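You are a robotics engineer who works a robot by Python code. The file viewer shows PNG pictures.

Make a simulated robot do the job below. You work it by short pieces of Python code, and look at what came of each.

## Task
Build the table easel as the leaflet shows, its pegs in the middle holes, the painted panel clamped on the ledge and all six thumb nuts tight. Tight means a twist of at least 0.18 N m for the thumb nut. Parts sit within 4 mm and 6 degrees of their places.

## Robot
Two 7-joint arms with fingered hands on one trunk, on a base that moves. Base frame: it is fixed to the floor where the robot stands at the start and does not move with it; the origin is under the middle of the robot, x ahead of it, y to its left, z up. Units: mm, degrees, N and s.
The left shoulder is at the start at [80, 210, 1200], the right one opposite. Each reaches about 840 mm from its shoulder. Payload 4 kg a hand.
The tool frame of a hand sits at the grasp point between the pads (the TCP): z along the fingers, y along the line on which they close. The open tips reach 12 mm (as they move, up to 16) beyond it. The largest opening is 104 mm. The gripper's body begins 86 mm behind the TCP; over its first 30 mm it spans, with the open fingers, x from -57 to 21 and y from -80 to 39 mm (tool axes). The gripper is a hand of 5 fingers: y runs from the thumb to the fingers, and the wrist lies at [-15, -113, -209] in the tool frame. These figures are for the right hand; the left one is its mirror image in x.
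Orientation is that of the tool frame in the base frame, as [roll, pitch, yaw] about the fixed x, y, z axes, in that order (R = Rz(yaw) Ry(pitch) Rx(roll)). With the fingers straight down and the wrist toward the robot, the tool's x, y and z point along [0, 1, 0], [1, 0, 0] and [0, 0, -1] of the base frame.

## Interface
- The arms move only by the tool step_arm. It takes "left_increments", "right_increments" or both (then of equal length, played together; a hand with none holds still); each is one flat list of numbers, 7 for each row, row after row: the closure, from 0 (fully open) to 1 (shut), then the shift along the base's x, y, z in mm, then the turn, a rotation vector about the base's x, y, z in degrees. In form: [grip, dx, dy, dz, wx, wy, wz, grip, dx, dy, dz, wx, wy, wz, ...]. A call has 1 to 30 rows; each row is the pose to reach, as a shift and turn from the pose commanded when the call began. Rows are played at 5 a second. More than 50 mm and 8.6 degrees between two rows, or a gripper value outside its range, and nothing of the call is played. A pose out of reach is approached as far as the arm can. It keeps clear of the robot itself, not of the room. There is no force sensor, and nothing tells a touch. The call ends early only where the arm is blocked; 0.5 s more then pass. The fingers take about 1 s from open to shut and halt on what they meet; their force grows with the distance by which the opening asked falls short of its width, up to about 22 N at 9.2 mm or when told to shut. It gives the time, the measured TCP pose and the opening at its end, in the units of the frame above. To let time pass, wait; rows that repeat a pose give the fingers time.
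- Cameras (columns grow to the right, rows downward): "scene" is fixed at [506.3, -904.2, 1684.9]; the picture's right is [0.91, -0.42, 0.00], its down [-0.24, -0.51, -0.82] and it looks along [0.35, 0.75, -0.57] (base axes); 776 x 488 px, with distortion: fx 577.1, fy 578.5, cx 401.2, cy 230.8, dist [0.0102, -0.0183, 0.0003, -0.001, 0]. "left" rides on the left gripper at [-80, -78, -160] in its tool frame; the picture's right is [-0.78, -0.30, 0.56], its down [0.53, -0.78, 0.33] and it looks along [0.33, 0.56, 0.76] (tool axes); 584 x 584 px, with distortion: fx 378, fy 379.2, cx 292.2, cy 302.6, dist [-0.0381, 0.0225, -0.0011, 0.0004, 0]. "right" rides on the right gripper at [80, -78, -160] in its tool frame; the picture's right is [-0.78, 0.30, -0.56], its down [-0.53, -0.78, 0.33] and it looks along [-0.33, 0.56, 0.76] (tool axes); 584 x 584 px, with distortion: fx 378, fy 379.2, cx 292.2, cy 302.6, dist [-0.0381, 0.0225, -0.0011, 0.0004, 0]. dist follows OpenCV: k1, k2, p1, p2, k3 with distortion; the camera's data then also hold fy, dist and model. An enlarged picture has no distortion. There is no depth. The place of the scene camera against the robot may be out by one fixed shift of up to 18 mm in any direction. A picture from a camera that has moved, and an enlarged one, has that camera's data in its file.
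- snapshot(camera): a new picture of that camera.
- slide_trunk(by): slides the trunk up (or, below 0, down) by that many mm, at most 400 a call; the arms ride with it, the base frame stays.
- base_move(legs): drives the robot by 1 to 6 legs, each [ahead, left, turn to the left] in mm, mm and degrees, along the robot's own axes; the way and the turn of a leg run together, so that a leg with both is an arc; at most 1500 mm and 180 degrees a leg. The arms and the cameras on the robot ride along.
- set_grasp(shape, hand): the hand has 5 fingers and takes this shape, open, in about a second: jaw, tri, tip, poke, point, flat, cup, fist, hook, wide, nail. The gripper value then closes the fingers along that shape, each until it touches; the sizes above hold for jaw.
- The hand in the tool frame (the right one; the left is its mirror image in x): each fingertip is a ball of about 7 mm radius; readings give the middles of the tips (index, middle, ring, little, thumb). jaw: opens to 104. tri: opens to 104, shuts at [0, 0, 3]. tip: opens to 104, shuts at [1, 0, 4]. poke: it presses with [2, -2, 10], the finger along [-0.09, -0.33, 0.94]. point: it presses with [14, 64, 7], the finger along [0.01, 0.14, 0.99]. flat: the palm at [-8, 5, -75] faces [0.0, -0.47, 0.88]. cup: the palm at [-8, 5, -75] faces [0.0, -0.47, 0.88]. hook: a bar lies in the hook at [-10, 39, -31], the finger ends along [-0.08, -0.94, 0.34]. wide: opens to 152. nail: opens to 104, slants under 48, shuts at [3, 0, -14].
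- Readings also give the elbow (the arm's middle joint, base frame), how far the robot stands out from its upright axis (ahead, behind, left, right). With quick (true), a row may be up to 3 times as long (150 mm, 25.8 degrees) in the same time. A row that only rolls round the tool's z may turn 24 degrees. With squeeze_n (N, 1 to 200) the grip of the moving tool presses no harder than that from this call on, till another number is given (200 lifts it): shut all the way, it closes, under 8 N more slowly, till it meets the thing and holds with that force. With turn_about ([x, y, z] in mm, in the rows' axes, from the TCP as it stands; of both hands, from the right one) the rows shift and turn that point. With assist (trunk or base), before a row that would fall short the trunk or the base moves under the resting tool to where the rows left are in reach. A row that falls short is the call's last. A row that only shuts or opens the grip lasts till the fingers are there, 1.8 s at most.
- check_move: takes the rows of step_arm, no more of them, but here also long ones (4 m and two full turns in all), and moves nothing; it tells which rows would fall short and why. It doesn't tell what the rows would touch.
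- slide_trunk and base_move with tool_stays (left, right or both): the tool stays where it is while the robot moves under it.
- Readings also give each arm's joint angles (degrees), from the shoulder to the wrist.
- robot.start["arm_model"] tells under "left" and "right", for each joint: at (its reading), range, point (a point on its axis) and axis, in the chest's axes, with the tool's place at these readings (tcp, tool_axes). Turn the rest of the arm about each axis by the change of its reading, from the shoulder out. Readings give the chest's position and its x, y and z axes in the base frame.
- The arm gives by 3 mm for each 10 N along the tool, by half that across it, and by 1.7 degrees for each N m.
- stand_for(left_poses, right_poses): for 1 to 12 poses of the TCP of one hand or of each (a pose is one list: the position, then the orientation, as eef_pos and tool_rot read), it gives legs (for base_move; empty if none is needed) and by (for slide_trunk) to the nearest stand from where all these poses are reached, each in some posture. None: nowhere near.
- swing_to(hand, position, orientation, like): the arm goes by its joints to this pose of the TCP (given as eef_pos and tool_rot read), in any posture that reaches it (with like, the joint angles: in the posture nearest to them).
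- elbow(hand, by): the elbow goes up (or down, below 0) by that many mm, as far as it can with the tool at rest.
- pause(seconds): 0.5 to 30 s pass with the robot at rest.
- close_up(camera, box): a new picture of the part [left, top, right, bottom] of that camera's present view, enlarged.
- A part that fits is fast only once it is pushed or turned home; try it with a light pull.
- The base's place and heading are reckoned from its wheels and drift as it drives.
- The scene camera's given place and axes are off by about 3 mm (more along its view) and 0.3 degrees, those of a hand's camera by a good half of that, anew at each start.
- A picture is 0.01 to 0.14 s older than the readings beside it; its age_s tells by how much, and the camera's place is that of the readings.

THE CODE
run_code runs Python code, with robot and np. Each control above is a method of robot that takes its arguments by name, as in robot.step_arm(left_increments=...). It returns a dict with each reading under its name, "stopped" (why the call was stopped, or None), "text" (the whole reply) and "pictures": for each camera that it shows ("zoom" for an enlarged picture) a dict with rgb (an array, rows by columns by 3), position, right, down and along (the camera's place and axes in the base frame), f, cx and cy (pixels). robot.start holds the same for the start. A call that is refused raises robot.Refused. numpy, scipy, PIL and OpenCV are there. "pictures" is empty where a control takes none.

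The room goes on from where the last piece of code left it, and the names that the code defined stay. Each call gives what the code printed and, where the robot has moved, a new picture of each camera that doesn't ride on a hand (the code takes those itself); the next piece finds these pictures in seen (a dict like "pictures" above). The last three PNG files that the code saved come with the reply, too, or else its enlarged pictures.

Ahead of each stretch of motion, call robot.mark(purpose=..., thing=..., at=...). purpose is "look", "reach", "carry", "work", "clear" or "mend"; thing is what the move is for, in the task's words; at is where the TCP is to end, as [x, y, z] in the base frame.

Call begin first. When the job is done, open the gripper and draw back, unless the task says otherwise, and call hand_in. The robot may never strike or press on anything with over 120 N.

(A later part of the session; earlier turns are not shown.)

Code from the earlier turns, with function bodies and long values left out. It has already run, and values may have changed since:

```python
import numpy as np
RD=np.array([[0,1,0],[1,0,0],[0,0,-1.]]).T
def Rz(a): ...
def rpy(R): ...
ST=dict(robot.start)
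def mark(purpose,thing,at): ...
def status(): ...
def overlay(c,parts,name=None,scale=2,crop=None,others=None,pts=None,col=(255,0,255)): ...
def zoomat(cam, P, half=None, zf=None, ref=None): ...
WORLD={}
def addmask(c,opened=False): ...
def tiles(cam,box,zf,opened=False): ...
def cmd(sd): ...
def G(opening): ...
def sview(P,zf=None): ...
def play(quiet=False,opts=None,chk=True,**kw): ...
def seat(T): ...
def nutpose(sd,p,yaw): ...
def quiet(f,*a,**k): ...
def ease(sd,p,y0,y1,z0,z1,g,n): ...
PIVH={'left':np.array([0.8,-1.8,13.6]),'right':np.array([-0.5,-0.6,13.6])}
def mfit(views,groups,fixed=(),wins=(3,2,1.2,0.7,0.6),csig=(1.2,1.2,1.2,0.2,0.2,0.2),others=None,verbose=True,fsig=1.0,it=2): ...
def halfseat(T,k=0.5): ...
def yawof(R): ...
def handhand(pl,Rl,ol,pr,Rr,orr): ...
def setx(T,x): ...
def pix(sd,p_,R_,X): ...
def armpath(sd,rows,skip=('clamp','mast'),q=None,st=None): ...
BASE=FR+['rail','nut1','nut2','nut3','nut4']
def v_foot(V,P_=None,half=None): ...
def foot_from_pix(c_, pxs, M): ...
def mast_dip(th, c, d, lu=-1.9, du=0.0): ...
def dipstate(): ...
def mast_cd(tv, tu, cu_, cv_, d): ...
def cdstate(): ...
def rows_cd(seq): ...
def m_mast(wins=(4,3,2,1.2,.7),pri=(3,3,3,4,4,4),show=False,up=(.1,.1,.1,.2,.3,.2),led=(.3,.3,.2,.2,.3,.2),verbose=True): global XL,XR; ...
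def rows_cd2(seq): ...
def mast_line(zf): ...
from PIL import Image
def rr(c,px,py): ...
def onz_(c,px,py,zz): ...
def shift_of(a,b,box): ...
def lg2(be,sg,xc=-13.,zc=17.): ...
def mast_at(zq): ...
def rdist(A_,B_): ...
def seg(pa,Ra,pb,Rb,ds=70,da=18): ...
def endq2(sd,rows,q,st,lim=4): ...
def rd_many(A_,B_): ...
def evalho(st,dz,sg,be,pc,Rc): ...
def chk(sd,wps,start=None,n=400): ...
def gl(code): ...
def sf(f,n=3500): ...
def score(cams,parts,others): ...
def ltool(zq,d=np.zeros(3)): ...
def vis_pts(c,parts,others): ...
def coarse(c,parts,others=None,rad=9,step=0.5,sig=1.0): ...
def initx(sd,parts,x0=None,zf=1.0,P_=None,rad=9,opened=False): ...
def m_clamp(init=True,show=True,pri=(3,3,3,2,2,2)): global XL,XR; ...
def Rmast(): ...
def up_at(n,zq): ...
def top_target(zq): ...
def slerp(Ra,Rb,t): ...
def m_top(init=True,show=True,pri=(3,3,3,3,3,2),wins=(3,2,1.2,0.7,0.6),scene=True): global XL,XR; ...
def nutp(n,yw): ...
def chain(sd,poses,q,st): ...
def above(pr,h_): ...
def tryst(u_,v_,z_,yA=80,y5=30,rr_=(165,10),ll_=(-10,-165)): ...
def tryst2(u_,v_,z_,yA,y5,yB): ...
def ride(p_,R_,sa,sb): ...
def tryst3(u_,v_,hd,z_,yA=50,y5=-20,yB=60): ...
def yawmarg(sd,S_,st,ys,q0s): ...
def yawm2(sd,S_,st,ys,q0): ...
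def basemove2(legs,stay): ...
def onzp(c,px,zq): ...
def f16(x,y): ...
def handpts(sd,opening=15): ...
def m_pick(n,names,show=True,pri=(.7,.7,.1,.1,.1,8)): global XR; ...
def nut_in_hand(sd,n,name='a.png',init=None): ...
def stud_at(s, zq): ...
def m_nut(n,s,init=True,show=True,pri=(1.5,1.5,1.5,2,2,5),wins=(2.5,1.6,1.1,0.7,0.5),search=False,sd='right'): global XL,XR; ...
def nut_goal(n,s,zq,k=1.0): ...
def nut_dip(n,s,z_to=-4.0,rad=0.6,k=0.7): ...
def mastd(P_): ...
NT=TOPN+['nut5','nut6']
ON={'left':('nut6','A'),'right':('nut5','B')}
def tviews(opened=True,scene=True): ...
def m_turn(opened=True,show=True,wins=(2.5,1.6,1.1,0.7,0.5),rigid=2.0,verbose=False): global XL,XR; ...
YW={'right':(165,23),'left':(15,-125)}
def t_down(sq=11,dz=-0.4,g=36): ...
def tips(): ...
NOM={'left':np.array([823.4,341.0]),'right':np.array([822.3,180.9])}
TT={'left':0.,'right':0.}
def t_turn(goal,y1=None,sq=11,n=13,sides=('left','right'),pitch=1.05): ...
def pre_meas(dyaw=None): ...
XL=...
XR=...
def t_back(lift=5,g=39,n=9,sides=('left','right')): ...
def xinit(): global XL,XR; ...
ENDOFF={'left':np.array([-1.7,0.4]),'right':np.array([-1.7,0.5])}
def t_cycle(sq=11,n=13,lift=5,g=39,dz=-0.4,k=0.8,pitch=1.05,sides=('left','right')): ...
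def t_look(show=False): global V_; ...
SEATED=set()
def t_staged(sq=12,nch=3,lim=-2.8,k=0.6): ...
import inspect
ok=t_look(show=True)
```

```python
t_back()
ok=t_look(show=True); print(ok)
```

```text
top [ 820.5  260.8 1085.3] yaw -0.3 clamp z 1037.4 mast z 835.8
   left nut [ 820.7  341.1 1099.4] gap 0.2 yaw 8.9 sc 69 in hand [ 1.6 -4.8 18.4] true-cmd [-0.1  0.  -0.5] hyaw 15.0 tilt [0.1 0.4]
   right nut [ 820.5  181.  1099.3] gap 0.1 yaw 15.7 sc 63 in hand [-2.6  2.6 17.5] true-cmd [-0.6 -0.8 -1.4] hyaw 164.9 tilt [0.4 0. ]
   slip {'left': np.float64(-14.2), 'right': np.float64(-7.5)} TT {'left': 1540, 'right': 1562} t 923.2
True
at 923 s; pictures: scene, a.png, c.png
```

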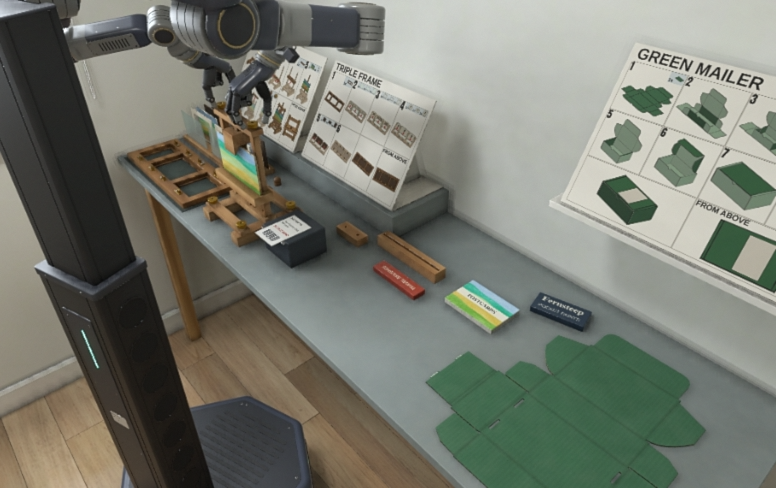

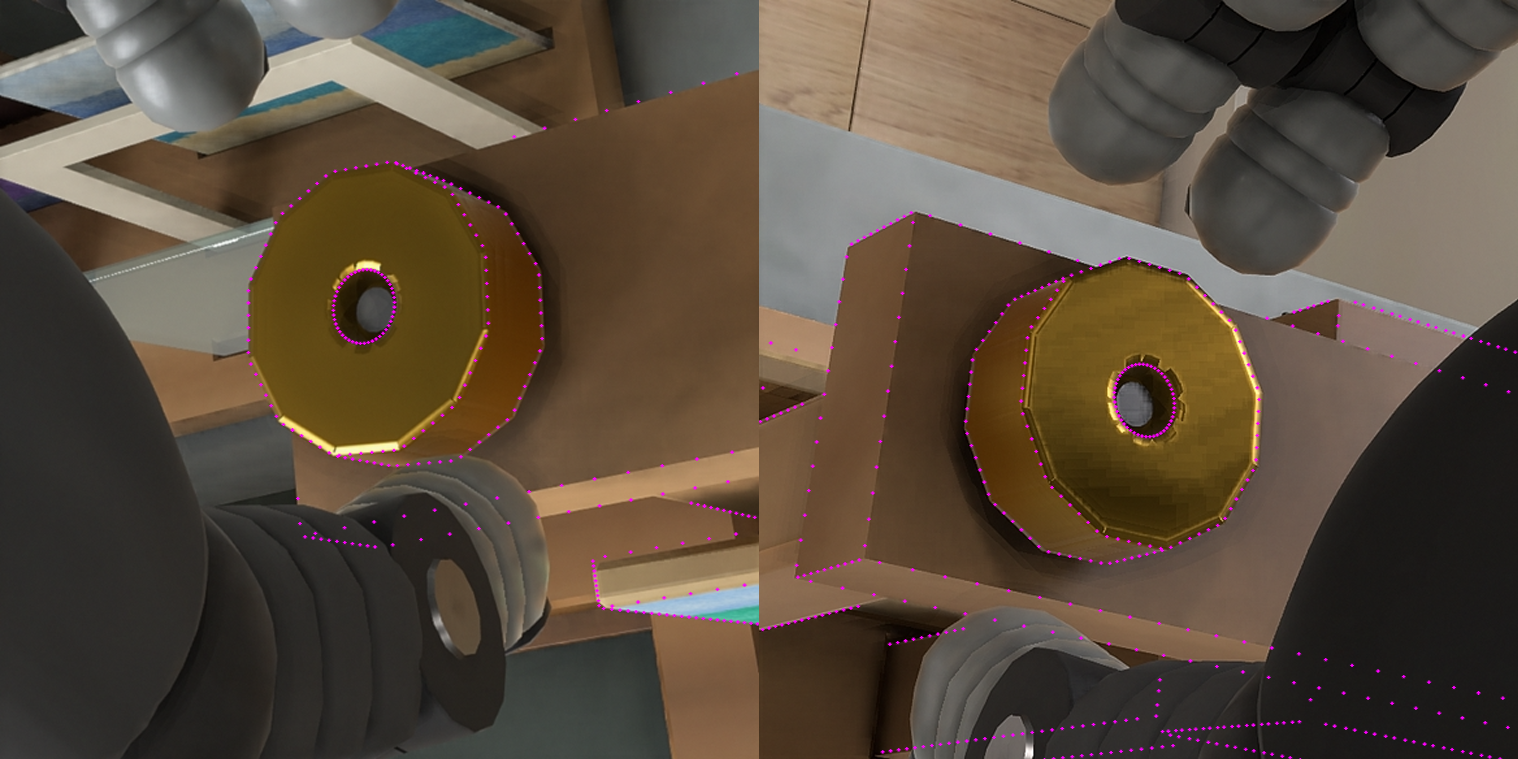

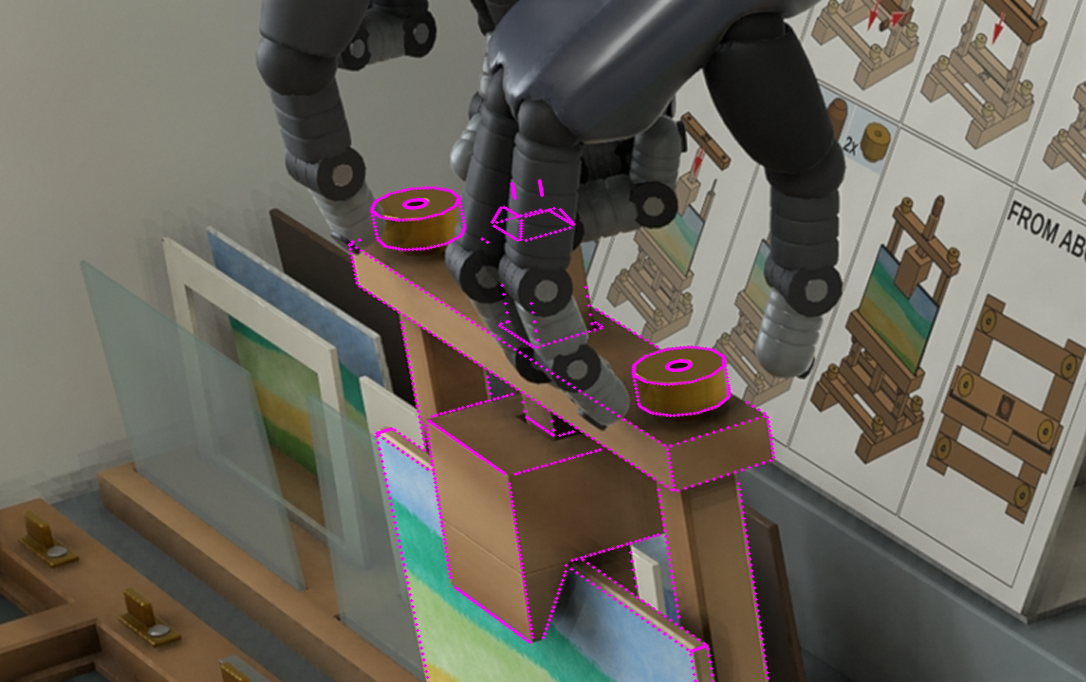

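```python
t_staged(nch=5); print(TT,SEATED); status()
```

```text
tips {'left': [[-9.6, 15.2, 4.7], [8.5, 16.2, 3.4], [-0.4, -17.0, 2.4]], 'right': [[9.7, 11.6, 3.6], [-8.2, 15.5, 4.5], [0.5, -17.8, 2.9]]} [17.6, 18.2] t 925.4
  tips {'left': [[-7.9, 14.4, 4.3], [9.3, 14.3, 3.3], [-3.2, -16.1, 2.6]], 'right': [[9.5, 11.0, 2.5], [-9.7, 15.4, 3.5], [3.8, -15.2, 2.6]]} [17.3, 16.2] t 927.0
  seated left 1568
{'left': np.float64(1568.0000000000005), 'right': np.float64(1590.3999999999996)} {'left'}
left [ 828.55  336.65 1112.4 ] rot [  0.35   0.36 -13.45] open 17.3 tri q [74, 65, -104, 113, 54, -52, 13] elb [452.0, 512.0, 1323.0]
right [ 824.27  175.78 1111.6 ] rot [  0.52  -0.07 136.65] open 16.2 tri q [21, 76, -101, 86, 111, -57, -64] elb [916.0, -188.0, 1380.0]
stand [ 479.09   13.08   19.45 1445.7 ] t 927.0
at 927 s; pictures: scene
```

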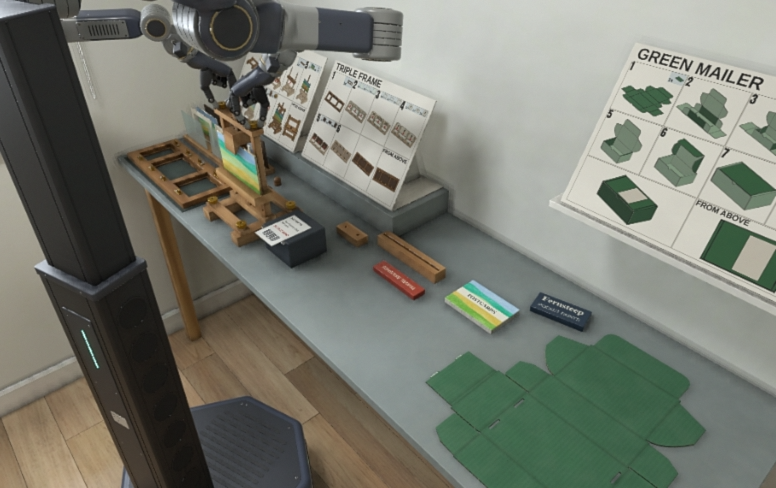

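```python
pre_meas(); xinit(); quiet(m_turn,opened=False,wins=(4,3,2),rigid=3,show=False); V_=m_turn(opened=False,show=True)
for sd in ON: print(sd, ST[sd+'_fingertips'])
```

```text
top [ 822.3  261.3 1085.5] yaw -0.5 clamp z 1037.4 mast z 835.8
   left nut [ 823.1  342.3 1099.1] gap -0.2 yaw 6.8 sc 49 in hand [ 2.6 -0.9 13.2] true-cmd [-0.8 -0.1 -0.8] hyaw -13.3 tilt [-0.2  0.2]
   right nut [ 821.9  181.4 1099.6] gap 0.3 yaw 12.6 sc 54 in hand [-3.3  0.9 12.6] true-cmd [-0.5 -1.2 -0.9] hyaw 136.9 tilt [ 0.1 -0. ]
left [[-7.9, 14.4, 4.3], [9.3, 14.3, 3.3], [25.1, -3.8, -66.8], [36.7, -5.8, -71.0], [-3.2, -16.1, 2.6]]
right [[9.5, 11.0, 2.5], [-9.7, 15.4, 3.5], [-24.8, -3.9, -66.4], [-36.7, -6.1, -70.9], [3.8, -15.2, 2.6]]
at 927 s; pictures: a.png, c.png
```

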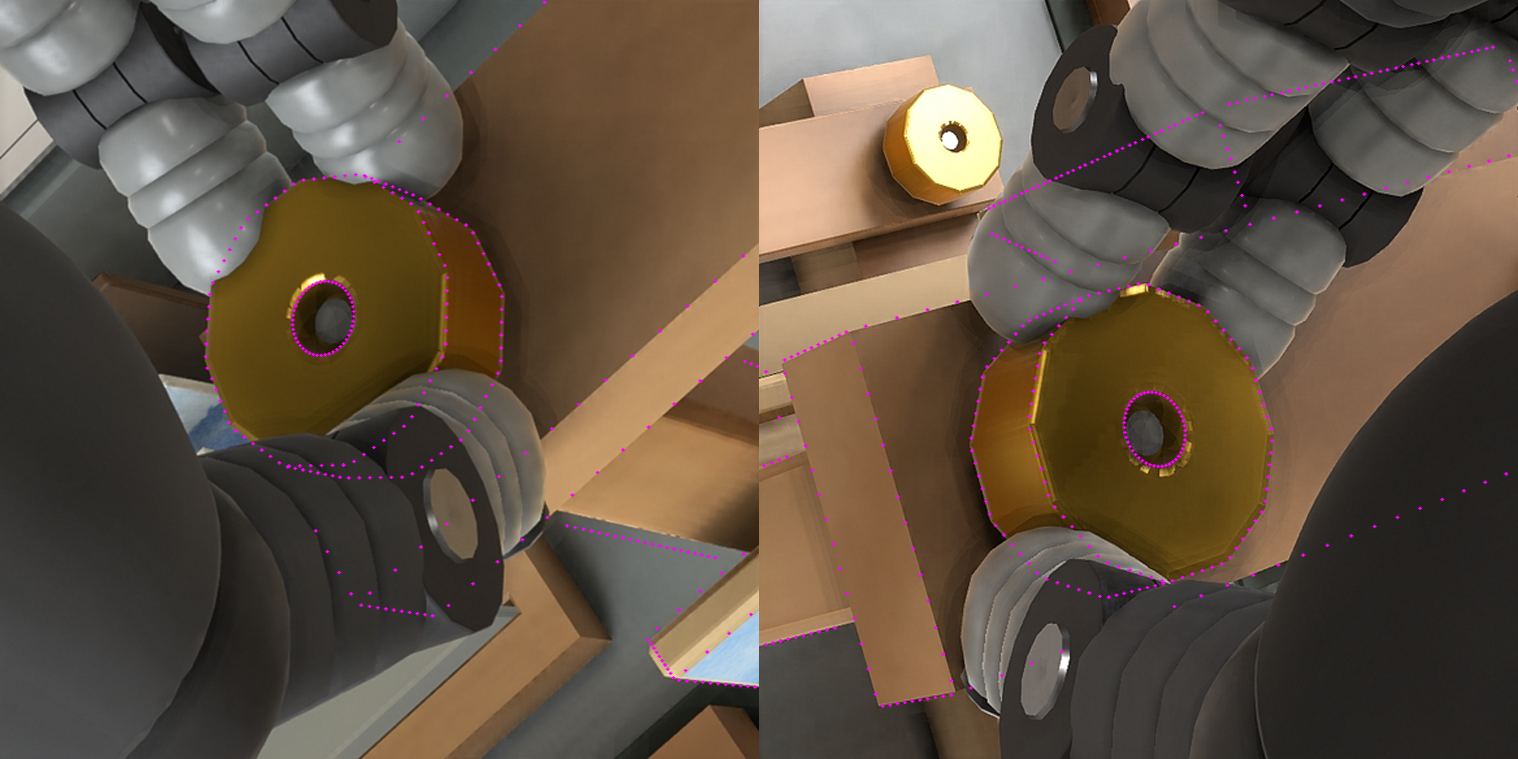

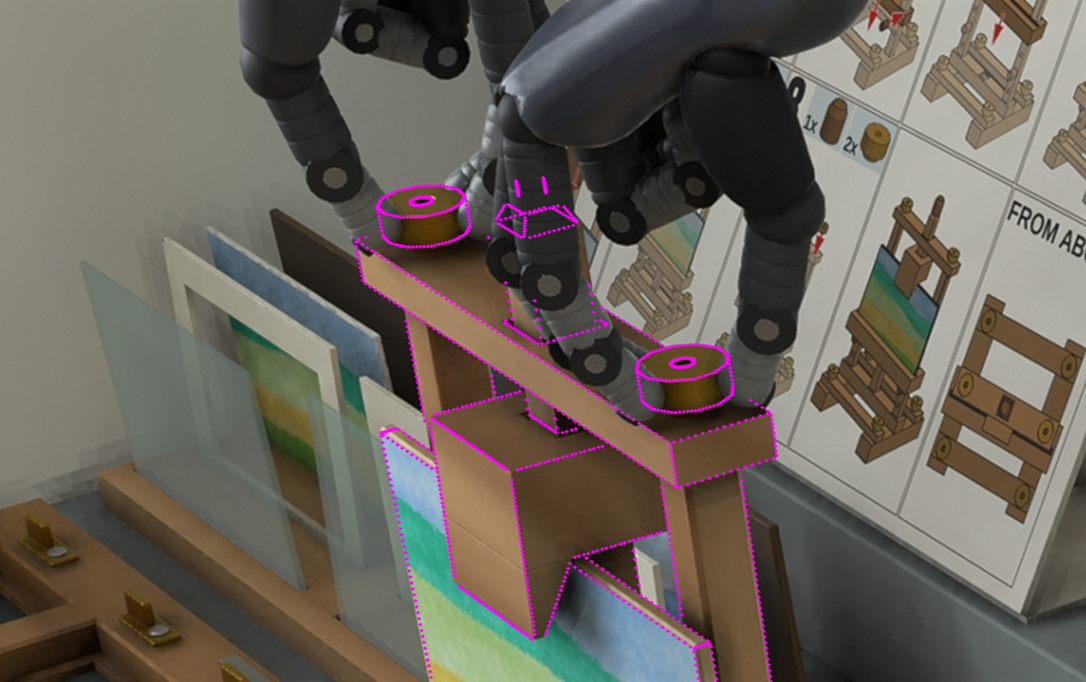

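```python
for yl in (15,-13,-33,-53,-73,-100):
    pl,Rl=nutpose('left',WORLD['nut6'].p,yl)
    print(yl,[ (yr,round(float(np.min(handhand(pl,Rl,18,*nutpose('right',WORLD['nut5'].p,yr),18) if np.isscalar(handhand(pl,Rl,18,*nutpose('right',WORLD['nut5'].p,yr),18)) else handhand(pl,Rl,18,*nutpose('right',WORLD['nut5'].p,yr),18)[0])))) for yr in (165,137,110,85,60,40,23)])
```

```text
(pl, Rl, ol, pr, Rr, orr)
15 [(165, 32), (137, 41), (110, 41), (85, 42), (60, 46), (40, 23), (23, -1)]
-13 [(165, 72), (137, 73), (110, 83), (85, 84), (60, 71), (40, 33), (23, 0)]
-33 [(165, 68), (137, 63), (110, 70), (85, 70), (60, 69), (40, 66), (23, 34)]
-53 [(165, 59), (137, 52), (110, 62), (85, 60), (60, 59), (40, 65), (23, 73)]
-73 [(165, 51), (137, 49), (110, 56), (85, 56), (60, 56), (40, 64), (23, 75)]
-100 [(165, 52), (137, 49), (110, 56), (85, 56), (60, 56), (40, 64), (23, 75)]
at 927 s; pictures: none, as the robot has not moved
```

```python
def r_turn(sd,deg,shift=(0,0,0),sq=12,n=None):
    p_,R_=cmd(sd); piv=p_+R_@PIVH[sd]; y0=yawof(R_); n=n or max(3,int(np.ceil(abs(deg)/9)))
    tr=ease(sd,piv,y0,y0+deg,piv[2],piv[2],1.0,n); d=R_@np.array(shift,float)
    play(opts=dict(squeeze_n=sq),quiet=True,**{sd:[(a+d*min(1,(i+1)/2),b,g_) for i,(a,b,g_) in enumerate(tr)]}); TT[sd]-=deg; tips()
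r_turn('right',-26,(-2.4,0.6,0),n=4)
pre_meas(); xinit(); quiet(m_turn,opened=False,wins=(4,3,2),rigid=3,show=False); V_=m_turn(opened=False,show=True)
```

```text
tips {'left': [[-9.4, 13.8, 4.3], [9.3, 15.7, 4.2], [-0.7, -16.2, 3.0]], 'right': [[6.8, 5.8, 2.0], [-7.6, 14.8, 4.4], [4.0, -12.5, 1.8]]} [16.8, 13.7] t 928.3
 top [ 823.3  261.2 1085.9] yaw -0.8 clamp z 1038.1 mast z 836.0
   left nut [ 823.7  341.7 1099.9] gap 0.2 yaw 2.4 sc 50 in hand [ 3.8 -0.1 13.3] true-cmd [-1.4 -1.7  0.1] hyaw -14.2 tilt [0.2 0.3]
   right nut [ 822.5  179.9 1100.4] gap 0.7 yaw 24.6 sc 6 in hand [-2.5 -0.9 11.2] true-cmd [-1.5 -2.5 -1.5] hyaw 109.9 tilt [-0.7  0.2]
at 928 s; pictures: scene, a.png, c.png
```

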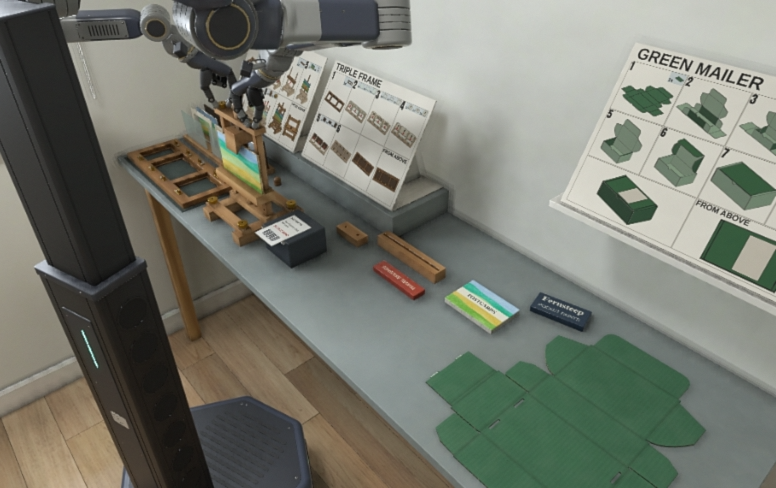

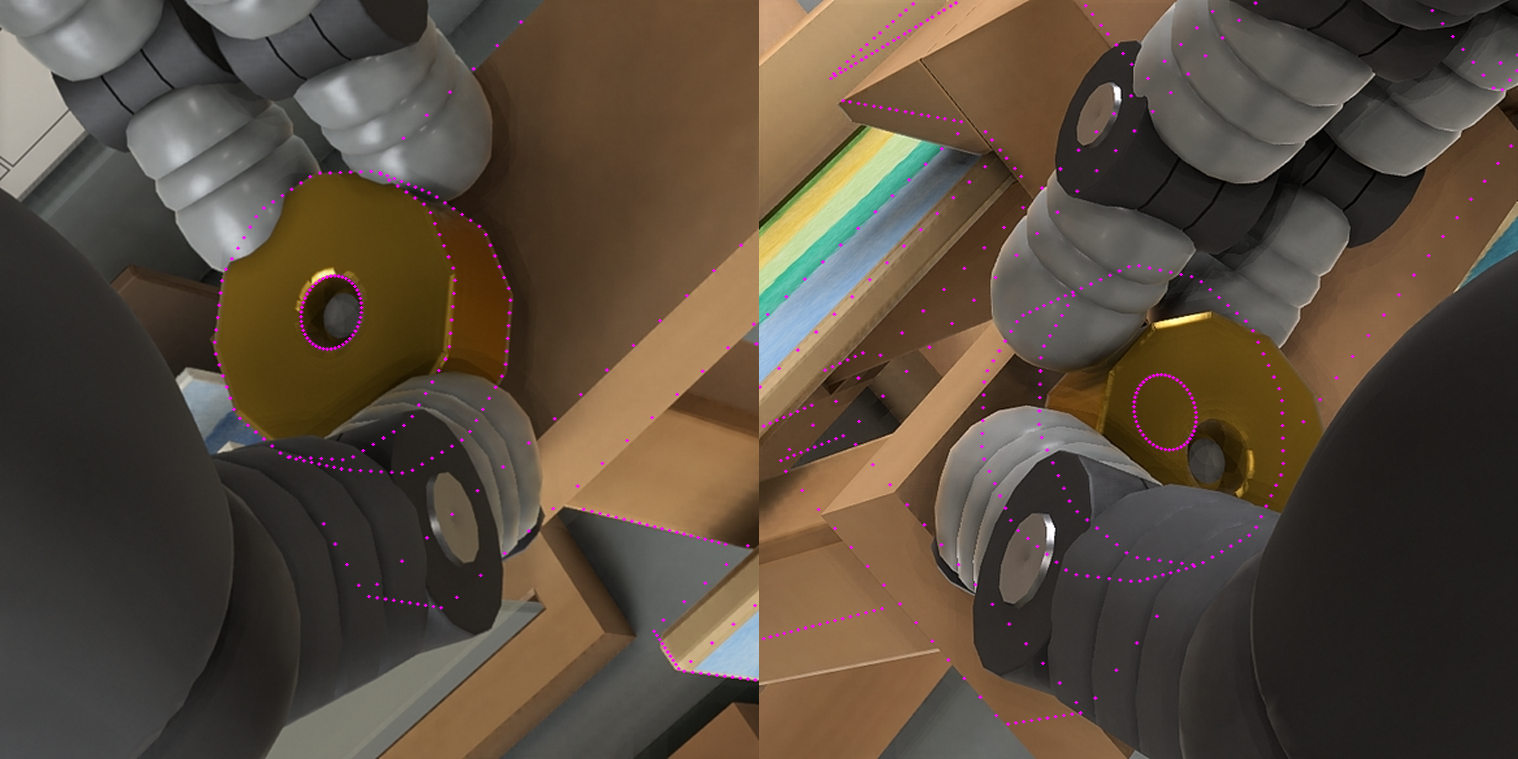

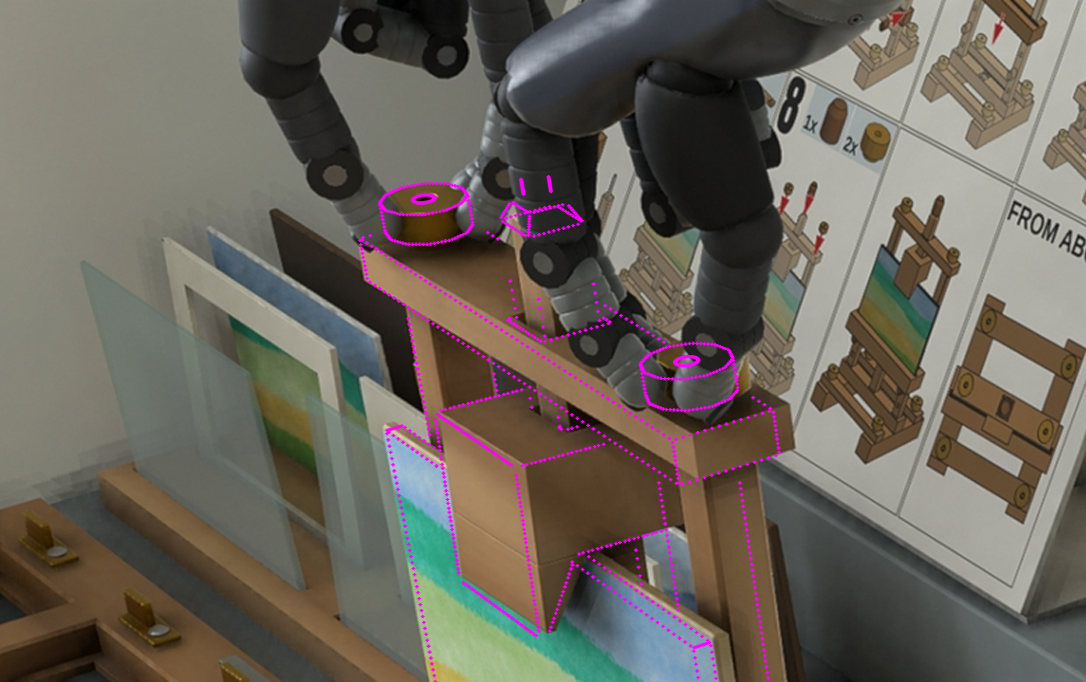

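```python
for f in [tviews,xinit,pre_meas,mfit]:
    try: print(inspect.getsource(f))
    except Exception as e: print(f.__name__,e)
print(BASE,NT)
for k in BASE+['ledge','panel','up1','up2']: print(k,WORLD[k].p.round(1),round(WORLD[k].yaw(),1))
sv=sview([822,261,830],4)
overlay(sv[0],[WORLD[k] for k in BASE+['ledge','up1','up2']],'c.png',scale=1.6)
```

```text
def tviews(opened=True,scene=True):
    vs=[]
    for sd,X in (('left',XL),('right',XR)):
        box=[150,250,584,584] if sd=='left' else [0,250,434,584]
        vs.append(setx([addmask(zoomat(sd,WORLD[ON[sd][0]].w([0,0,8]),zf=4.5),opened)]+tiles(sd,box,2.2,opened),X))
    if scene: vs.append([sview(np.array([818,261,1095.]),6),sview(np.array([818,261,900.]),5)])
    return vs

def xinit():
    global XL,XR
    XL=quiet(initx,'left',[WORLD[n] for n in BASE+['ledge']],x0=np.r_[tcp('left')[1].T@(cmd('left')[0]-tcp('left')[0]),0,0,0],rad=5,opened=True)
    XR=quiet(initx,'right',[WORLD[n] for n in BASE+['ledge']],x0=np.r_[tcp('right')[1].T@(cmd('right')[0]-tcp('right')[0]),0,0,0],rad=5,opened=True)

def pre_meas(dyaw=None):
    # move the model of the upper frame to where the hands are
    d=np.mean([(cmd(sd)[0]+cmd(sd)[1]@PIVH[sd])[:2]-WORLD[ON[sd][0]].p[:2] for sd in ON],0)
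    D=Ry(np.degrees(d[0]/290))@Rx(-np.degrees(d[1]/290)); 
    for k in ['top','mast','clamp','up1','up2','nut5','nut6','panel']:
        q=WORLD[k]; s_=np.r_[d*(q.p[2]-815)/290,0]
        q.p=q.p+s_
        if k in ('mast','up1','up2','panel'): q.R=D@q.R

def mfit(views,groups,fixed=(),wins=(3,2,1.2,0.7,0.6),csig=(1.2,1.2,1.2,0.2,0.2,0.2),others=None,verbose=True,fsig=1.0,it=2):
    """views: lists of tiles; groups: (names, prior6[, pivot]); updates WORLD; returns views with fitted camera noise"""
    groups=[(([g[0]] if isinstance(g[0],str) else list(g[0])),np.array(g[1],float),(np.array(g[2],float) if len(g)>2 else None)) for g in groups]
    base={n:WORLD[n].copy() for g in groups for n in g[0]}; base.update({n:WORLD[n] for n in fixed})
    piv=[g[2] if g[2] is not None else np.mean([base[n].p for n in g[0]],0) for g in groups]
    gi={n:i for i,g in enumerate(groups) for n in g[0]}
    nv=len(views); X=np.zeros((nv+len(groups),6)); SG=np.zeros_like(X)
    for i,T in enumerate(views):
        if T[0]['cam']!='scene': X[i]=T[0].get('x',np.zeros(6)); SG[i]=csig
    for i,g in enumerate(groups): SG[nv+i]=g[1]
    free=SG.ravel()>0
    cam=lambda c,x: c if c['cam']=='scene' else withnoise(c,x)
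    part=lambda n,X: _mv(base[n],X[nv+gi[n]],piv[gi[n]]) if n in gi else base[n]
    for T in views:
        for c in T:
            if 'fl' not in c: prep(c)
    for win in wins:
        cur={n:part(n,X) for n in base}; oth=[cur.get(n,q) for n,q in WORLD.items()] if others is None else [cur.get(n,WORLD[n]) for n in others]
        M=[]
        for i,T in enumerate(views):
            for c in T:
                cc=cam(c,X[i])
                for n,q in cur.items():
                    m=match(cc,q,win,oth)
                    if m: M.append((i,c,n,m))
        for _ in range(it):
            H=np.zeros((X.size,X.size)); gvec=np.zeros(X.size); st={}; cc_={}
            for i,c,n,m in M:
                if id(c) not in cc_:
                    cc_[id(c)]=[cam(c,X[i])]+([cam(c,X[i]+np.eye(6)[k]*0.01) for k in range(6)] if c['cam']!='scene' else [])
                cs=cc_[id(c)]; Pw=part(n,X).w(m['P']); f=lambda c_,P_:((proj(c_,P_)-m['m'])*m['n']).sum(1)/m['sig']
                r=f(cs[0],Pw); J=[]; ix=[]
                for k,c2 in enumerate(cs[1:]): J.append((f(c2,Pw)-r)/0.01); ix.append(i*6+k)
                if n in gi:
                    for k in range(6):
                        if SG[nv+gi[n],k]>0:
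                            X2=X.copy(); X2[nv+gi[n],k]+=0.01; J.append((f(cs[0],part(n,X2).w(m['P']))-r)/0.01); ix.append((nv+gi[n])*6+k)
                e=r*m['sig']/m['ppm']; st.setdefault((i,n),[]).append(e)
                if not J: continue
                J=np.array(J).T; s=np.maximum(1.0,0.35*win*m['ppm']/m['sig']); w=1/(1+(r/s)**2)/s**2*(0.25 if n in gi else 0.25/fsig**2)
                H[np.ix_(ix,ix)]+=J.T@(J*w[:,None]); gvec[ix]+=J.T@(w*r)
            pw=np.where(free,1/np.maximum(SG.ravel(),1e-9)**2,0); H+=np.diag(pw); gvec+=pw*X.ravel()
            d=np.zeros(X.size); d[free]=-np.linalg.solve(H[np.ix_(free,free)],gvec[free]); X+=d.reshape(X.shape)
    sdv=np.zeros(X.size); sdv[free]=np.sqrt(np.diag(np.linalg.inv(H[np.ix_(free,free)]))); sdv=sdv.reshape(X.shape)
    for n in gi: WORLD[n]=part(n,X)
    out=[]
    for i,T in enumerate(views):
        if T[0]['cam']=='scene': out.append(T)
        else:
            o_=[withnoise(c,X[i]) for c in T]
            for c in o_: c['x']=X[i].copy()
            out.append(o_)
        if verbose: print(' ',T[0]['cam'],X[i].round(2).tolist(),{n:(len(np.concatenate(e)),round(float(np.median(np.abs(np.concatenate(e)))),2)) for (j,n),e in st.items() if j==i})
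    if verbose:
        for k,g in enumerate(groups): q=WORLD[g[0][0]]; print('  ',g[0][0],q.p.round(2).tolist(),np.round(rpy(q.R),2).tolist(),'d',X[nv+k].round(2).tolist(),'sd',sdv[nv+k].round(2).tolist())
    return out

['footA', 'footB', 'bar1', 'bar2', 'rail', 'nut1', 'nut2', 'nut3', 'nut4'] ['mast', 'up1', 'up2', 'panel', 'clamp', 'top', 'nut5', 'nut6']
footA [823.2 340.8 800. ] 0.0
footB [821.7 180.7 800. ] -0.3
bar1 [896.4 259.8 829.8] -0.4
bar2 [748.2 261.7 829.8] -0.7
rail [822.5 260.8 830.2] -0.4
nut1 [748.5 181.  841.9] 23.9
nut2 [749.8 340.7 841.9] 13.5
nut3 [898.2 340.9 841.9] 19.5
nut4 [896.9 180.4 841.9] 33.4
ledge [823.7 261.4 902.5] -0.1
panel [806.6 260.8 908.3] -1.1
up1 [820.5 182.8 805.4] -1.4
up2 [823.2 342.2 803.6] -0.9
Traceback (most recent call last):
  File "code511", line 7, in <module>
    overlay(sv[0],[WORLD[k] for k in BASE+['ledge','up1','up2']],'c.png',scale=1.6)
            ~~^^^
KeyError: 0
at 928 s; pictures: 7733_zoom.png
```

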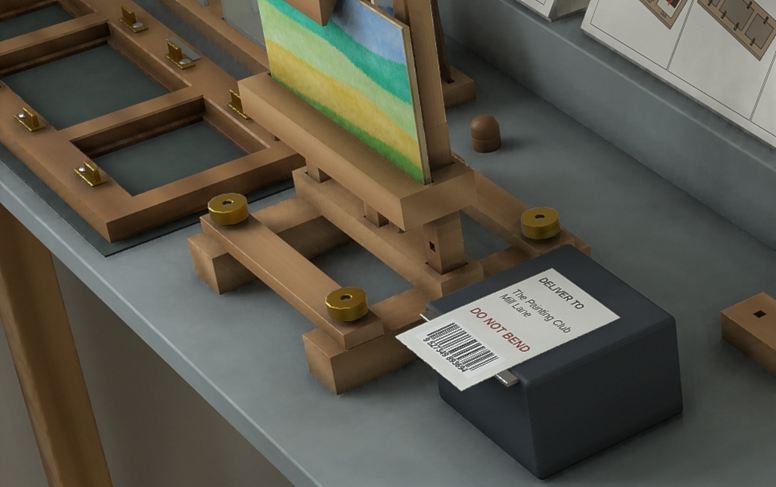

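```python
overlay(sv,[WORLD[k] for k in BASE+['ledge','up1','up2']],'c.png',scale=1.8)
```

```text
at 928 s; pictures: c.png
```

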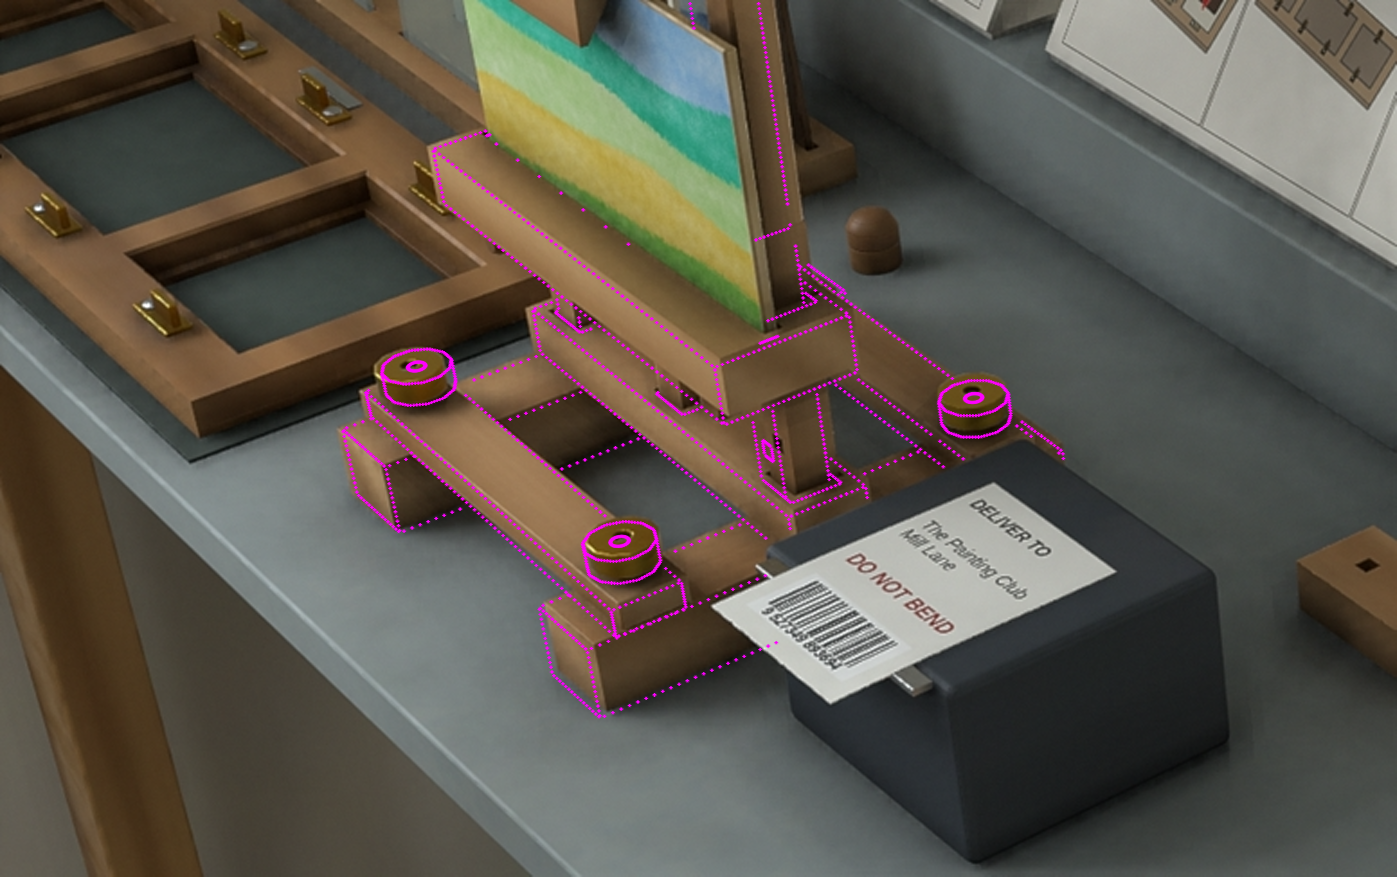

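```python
p_,R_=cmd('right')
mark('mend','thumb nut on the right upright',p_)
play(right=[(p_,R_,G(41)),(p_+[0,0,1],R_,G(41))],quiet=True); tips()
ALLN=BASE+['ledge']+NT
def m_whole(wins=(8,5,3,2,1.2)):
    vs=[[sview(np.array([818,261,1095.]),6),sview(np.array([818,261,900.]),5),sview(np.array([822,261,830.]),4)]]
    V=mfit(vs,[(ALLN,(3,3,.05,.05,.05,2),[822.7,260.8,800])],wins=wins,verbose=False)
    V=mfit(V,[(BASE+['ledge'],(2,2,.05,.05,.05,2),[822.7,260.8,800]),(NT,(2,2,.1,.5,.5,2),[822.7,260.8,815])],wins=wins[1:],verbose=False)
    for k in ['footA','footB','rail','ledge','top','nut5','nut6']: print(k,WORLD[k].p.round(1),round(WORLD[k].yaw(),1))
    return V
V=m_whole()
a=np.vstack([overlay(V[0][0],[WORLD[k] for k in ALLN],None,scale=1.4),overlay(V[0][2],[WORLD[k] for k in ALLN],None,scale=1.4)]); Image.fromarray(a).save('c.png')
```

```text
tips {'left': [[-8.7, 13.2, 4.2], [9.0, 15.1, 2.8], [-0.9, -17.4, 2.6]], 'right': [[8.9, 28.3, 3.4], [-8.1, 27.6, 3.4], [0.8, -28.3, 2.8]]} [17.5, 43.0] t 930.0
footA [822.  344.7 800.1] 1.4
footB [824.5 184.6 799.8] 1.1
rail [823.3 264.7 830.2] 1.0
ledge [824.6 265.2 902.5] 1.3
top [ 824.1  261.4 1085.9] 1.2
nut5 [ 826.   180.2 1100.2] -63.4
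nut6 [ 821.7  341.9 1100.1] -85.6
at 930 s; pictures: scene, c.png
```

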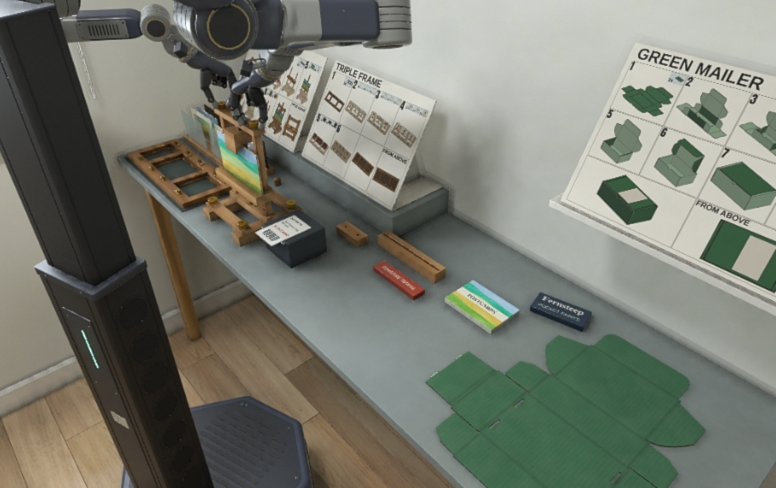

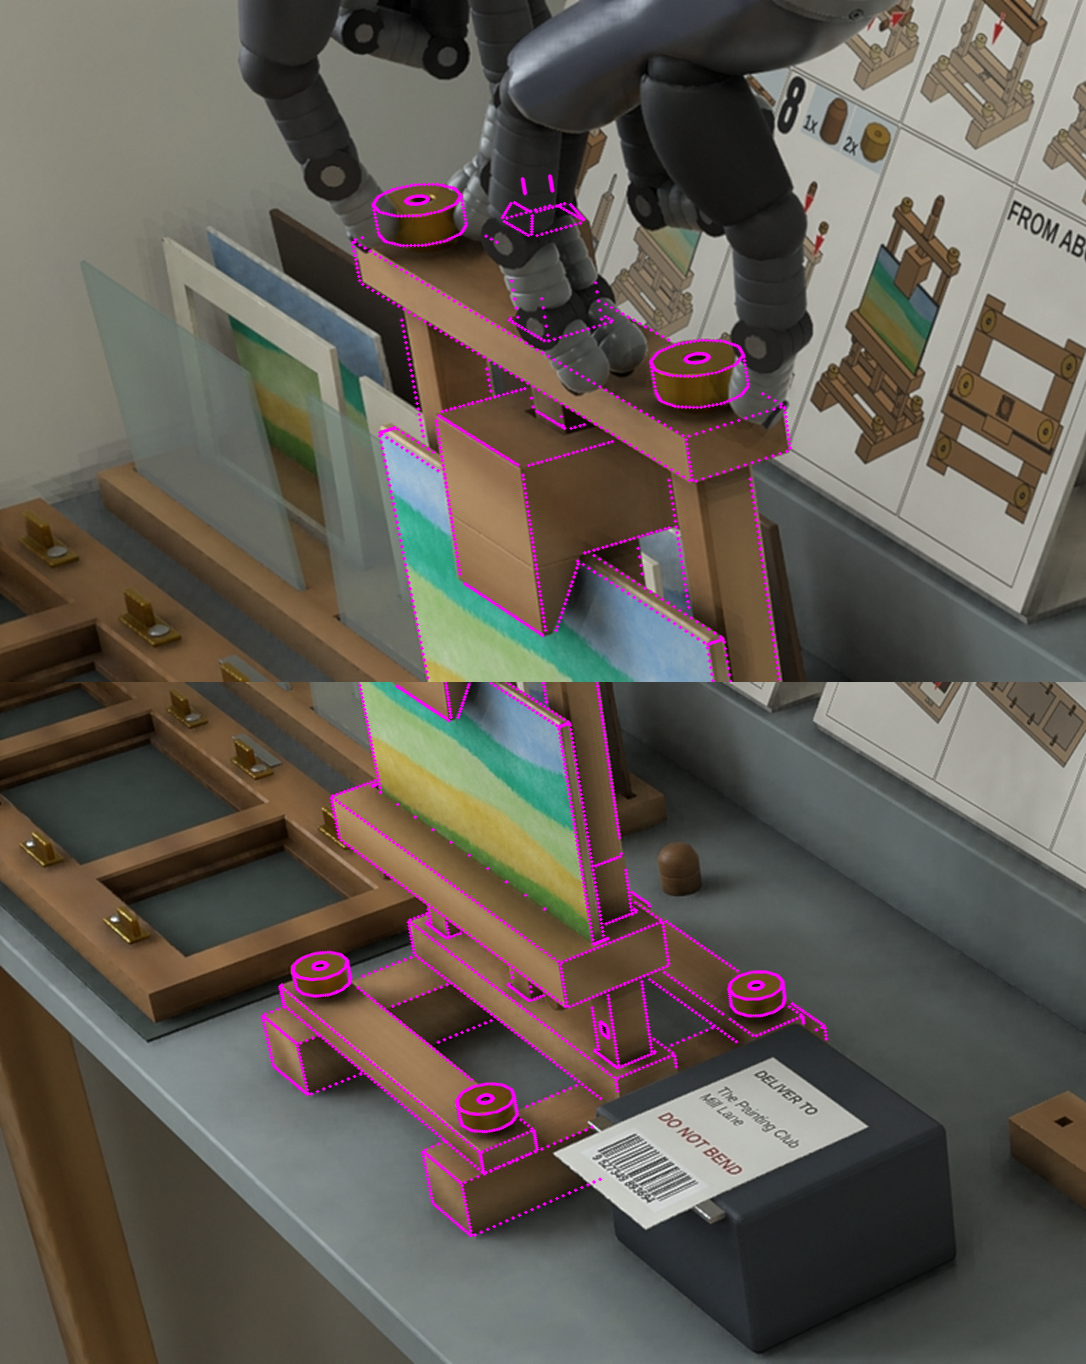

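```python
def tviews(opened=True,scene=True):
    vs=[]
    for sd,X in (('left',XL),('right',XR)):
        op=opened[sd] if isinstance(opened,dict) else opened
        box=[150,250,584,584] if sd=='left' else [0,250,434,584]
        vs.append(setx([addmask(zoomat(sd,WORLD[ON[sd][0]].w([0,0,8]),zf=4.5),op)]+tiles(sd,box,2.2,op),X))
    if scene: vs.append([sview(np.array([818,261,1095.]),6),sview(np.array([818,261,900.]),5)])
    return vs
def m_all(opened,show=True,wins=(4,3,2,1.2)):
    global XL,XR,V_
    xinit()
    vs=tviews(opened); vs[2].append(sview(np.array([822,261,830.]),4))
    V=mfit(vs,[(BASE+['ledge'],(1.5,1.5,.05,.05,.05,1),WORLD['rail'].p*[1,1,0]+[0,0,800]),(NT,(1.5,1.5,.2,.5,.5,1),WORLD['rail'].p*[1,1,0]+[0,0,815])],wins=wins,csig=(2.5,2.5,2.5,.3,.3,.3),verbose=False)
    XL=np.array(V[0][0]['x']);XR=np.array(V[1][0]['x'])
    V_=m_turn(opened=opened,show=show)
    for k in ['footA','footB','rail','ledge','up1','up2','mast','panel','clamp','top']: print('  ',k,WORLD[k].p.round(1),np.round(rpy(WORLD[k].R),1))
m_all({'left':False,'right':True})
```

```text
top [ 825.2  263.7 1085. ] yaw 1.0 clamp z 1037.1 mast z 835.3
   left nut [ 823.9  343.6 1099.1] gap 0.2 yaw 3.7 sc 50 in hand [ 4.1 -0.6 13.7] true-cmd [-0.6 -0.4 -0.4] hyaw -12.8 tilt [-0.4  0.6]
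   right nut [ 827.   183.9 1098.9] gap 0.0 yaw 13.8 sc 63 in hand [-5.5 -0.7 13.6] true-cmd [ 0.   0.1 -1.7] hyaw 111.0 tilt [-0.   0.4]
   footA [822.1 344.5 800.1] [0.1 0.  1.4]
   footB [824.5 184.4 799.8] [0.1 0.  1.1]
   rail [823.3 264.5 830.2] [0.2 0.5 0.9]
   ledge [824.1 264.5 902.6] [0.1 0.3 1.1]
   up1 [825.3 185.7 804.5] [0.5 0.3 0.7]
   up2 [822.4 345.2 803.3] [0.3 0.3 1.1]
   mast [824.1 264.7 835.3] [ 0.3 -0.3 91. ]
   panel [808.3 262.9 907.7] [-0.1  0.   0.9]
   clamp [ 824.4  263.1 1037.1] [0.2 2.  0.9]
   top [ 825.2  263.7 1085. ] [0.1 0.6 1. ]
at 930 s; pictures: a.png, c.png
```

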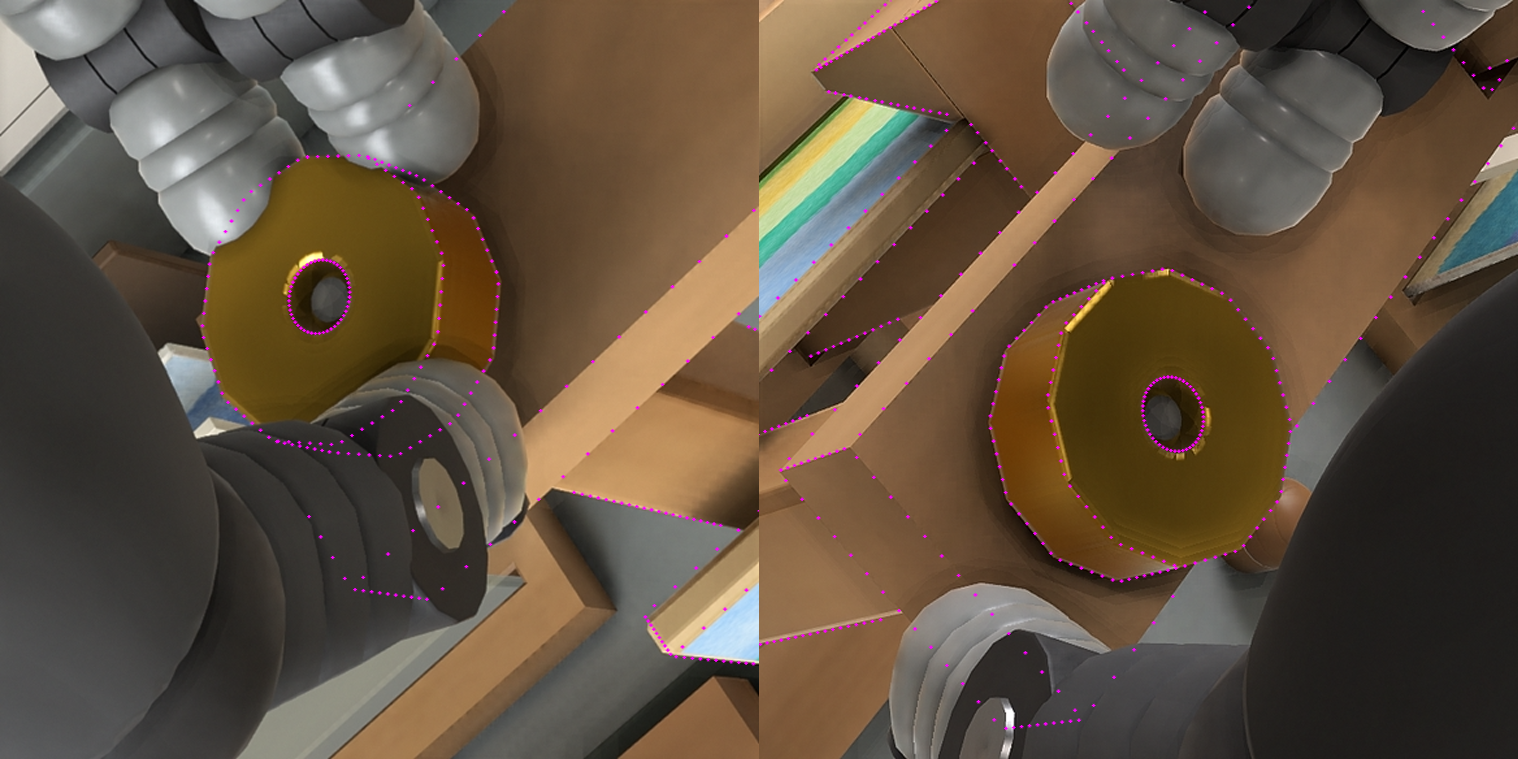

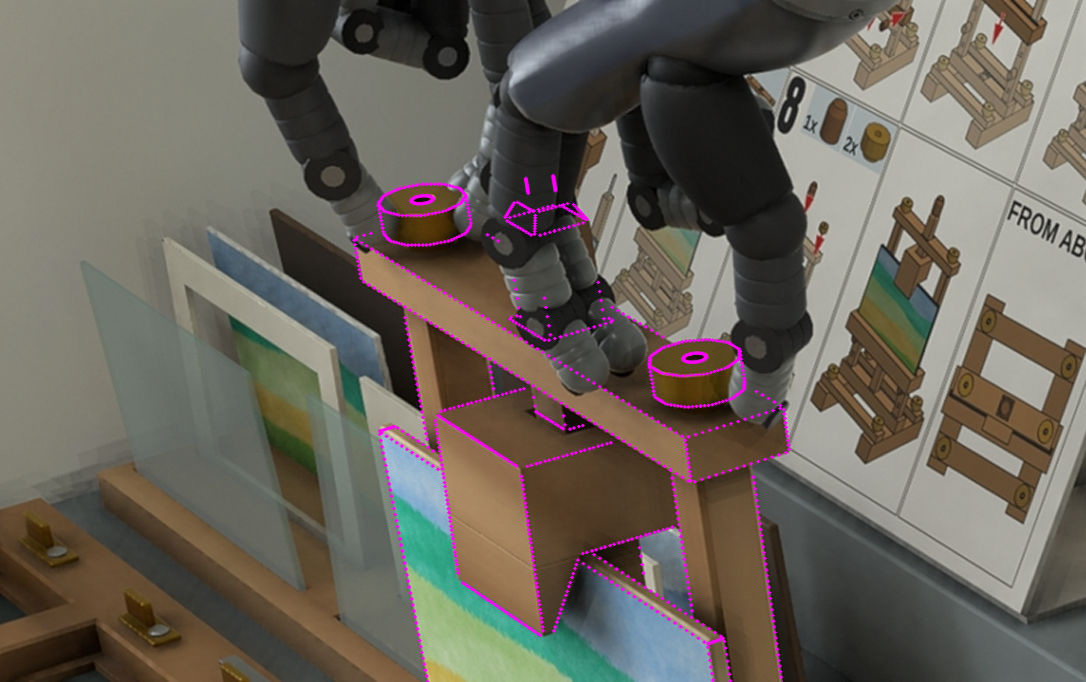

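```python
PIVH['right']=np.array([-0.3,-0.6,12.8]); PIVH['left']=np.array([0.6,-1.4,12.8])
NOM['left']=WORLD['footA'].p[:2]+[0.2,0.2]; NOM['right']=WORLD['footB'].p[:2]+[0.6,0.2]
seat(V_[1]); halfseat(V_[0],0.7)
pr,Rr=nutpose('right',WORLD['nut5'].p,118); p0,R0=cmd('right')
pl0,Rl0=cmd('left'); pl,Rl=nutpose('left',WORLD['nut6'].p,-5)
mark('work','thumb nuts on the top bar',pr)
Rm=Rz(114.5)@RD
play(right=[((p0+pr)/2,Rm,G(38)),(pr,Rr,G(36)),(pr,Rr,G(36)),(pr,Rr,1.0),(pr,Rr,1.0)],opts=dict(squeeze_n=12),quiet=True); tips()
play(left=[(pl0,Rl0,G(38)),((pl0+pl)/2,Rz(-9)@RD,G(38)),(pl,Rl,G(36))],quiet=True); tips()
m_all({'left':True,'right':False})
```

```text
seat right [ 0.04  0.14 -1.67] [0.45 0.02 0.36]
  tips {'left': [[-9.7, 13.1, 3.0], [7.9, 15.9, 2.1], [0.7, -17.1, 2.8]], 'right': [[8.4, 13.9, 5.1], [-8.9, 17.5, 3.5], [-0.3, -21.3, 2.7]]} [16.8, 20.0] t 932.4
  tips {'left': [[-9.5, 24.8, 4.1], [7.8, 24.7, 3.9], [-0.4, -25.9, 2.6]], 'right': [[9.9, 12.8, 4.0], [-8.9, 14.7, 2.9], [0.1, -17.6, 2.8]]} [36.8, 18.0] t 934.1
 top [ 825.7  264.1 1084.6] yaw 1.1 clamp z 1036.8 mast z 835.1
   left nut [ 824.3  344.  1098.7] gap 0.3 yaw 1.9 sc 76 in hand [ 0.6 -0.3 12.6] true-cmd [-0.6  0.5 -0.6] hyaw -5.6 tilt [-0.1  0.1]
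   right nut [ 827.6  184.2 1098.6] gap 0.2 yaw 14.6 sc 58 in hand [-0.4 -0.6 12.8] true-cmd [ 0.6  0.3 -0.2] hyaw 117.8 tilt [ 0.1 -0.3]
   footA [822.2 344.6 800.1] [0.1 0.1 1.4]
   footB [824.5 184.5 799.9] [0.1 0.1 1.1]
   rail [823.4 264.6 830.2] [0.2 0.5 0.9]
   ledge [824.2 264.6 902.6] [0.1 0.4 1.1]
   up1 [825.5 185.8 804.2] [0.4 0.4 0.7]
   up2 [822.3 345.3 802.9] [0.2 0.4 1.1]
   mast [824.2 264.8 835.1] [ 0.4 -0.2 91. ]
   panel [808.4 263.  907.4] [-0.2  0.2  0.9]
   clamp [ 824.9  263.5 1036.8] [0.1 2.1 0.9]
   top [ 825.7  264.1 1084.6] [0.1 0.9 1.1]
at 934 s; pictures: scene, a.png, c.png
```

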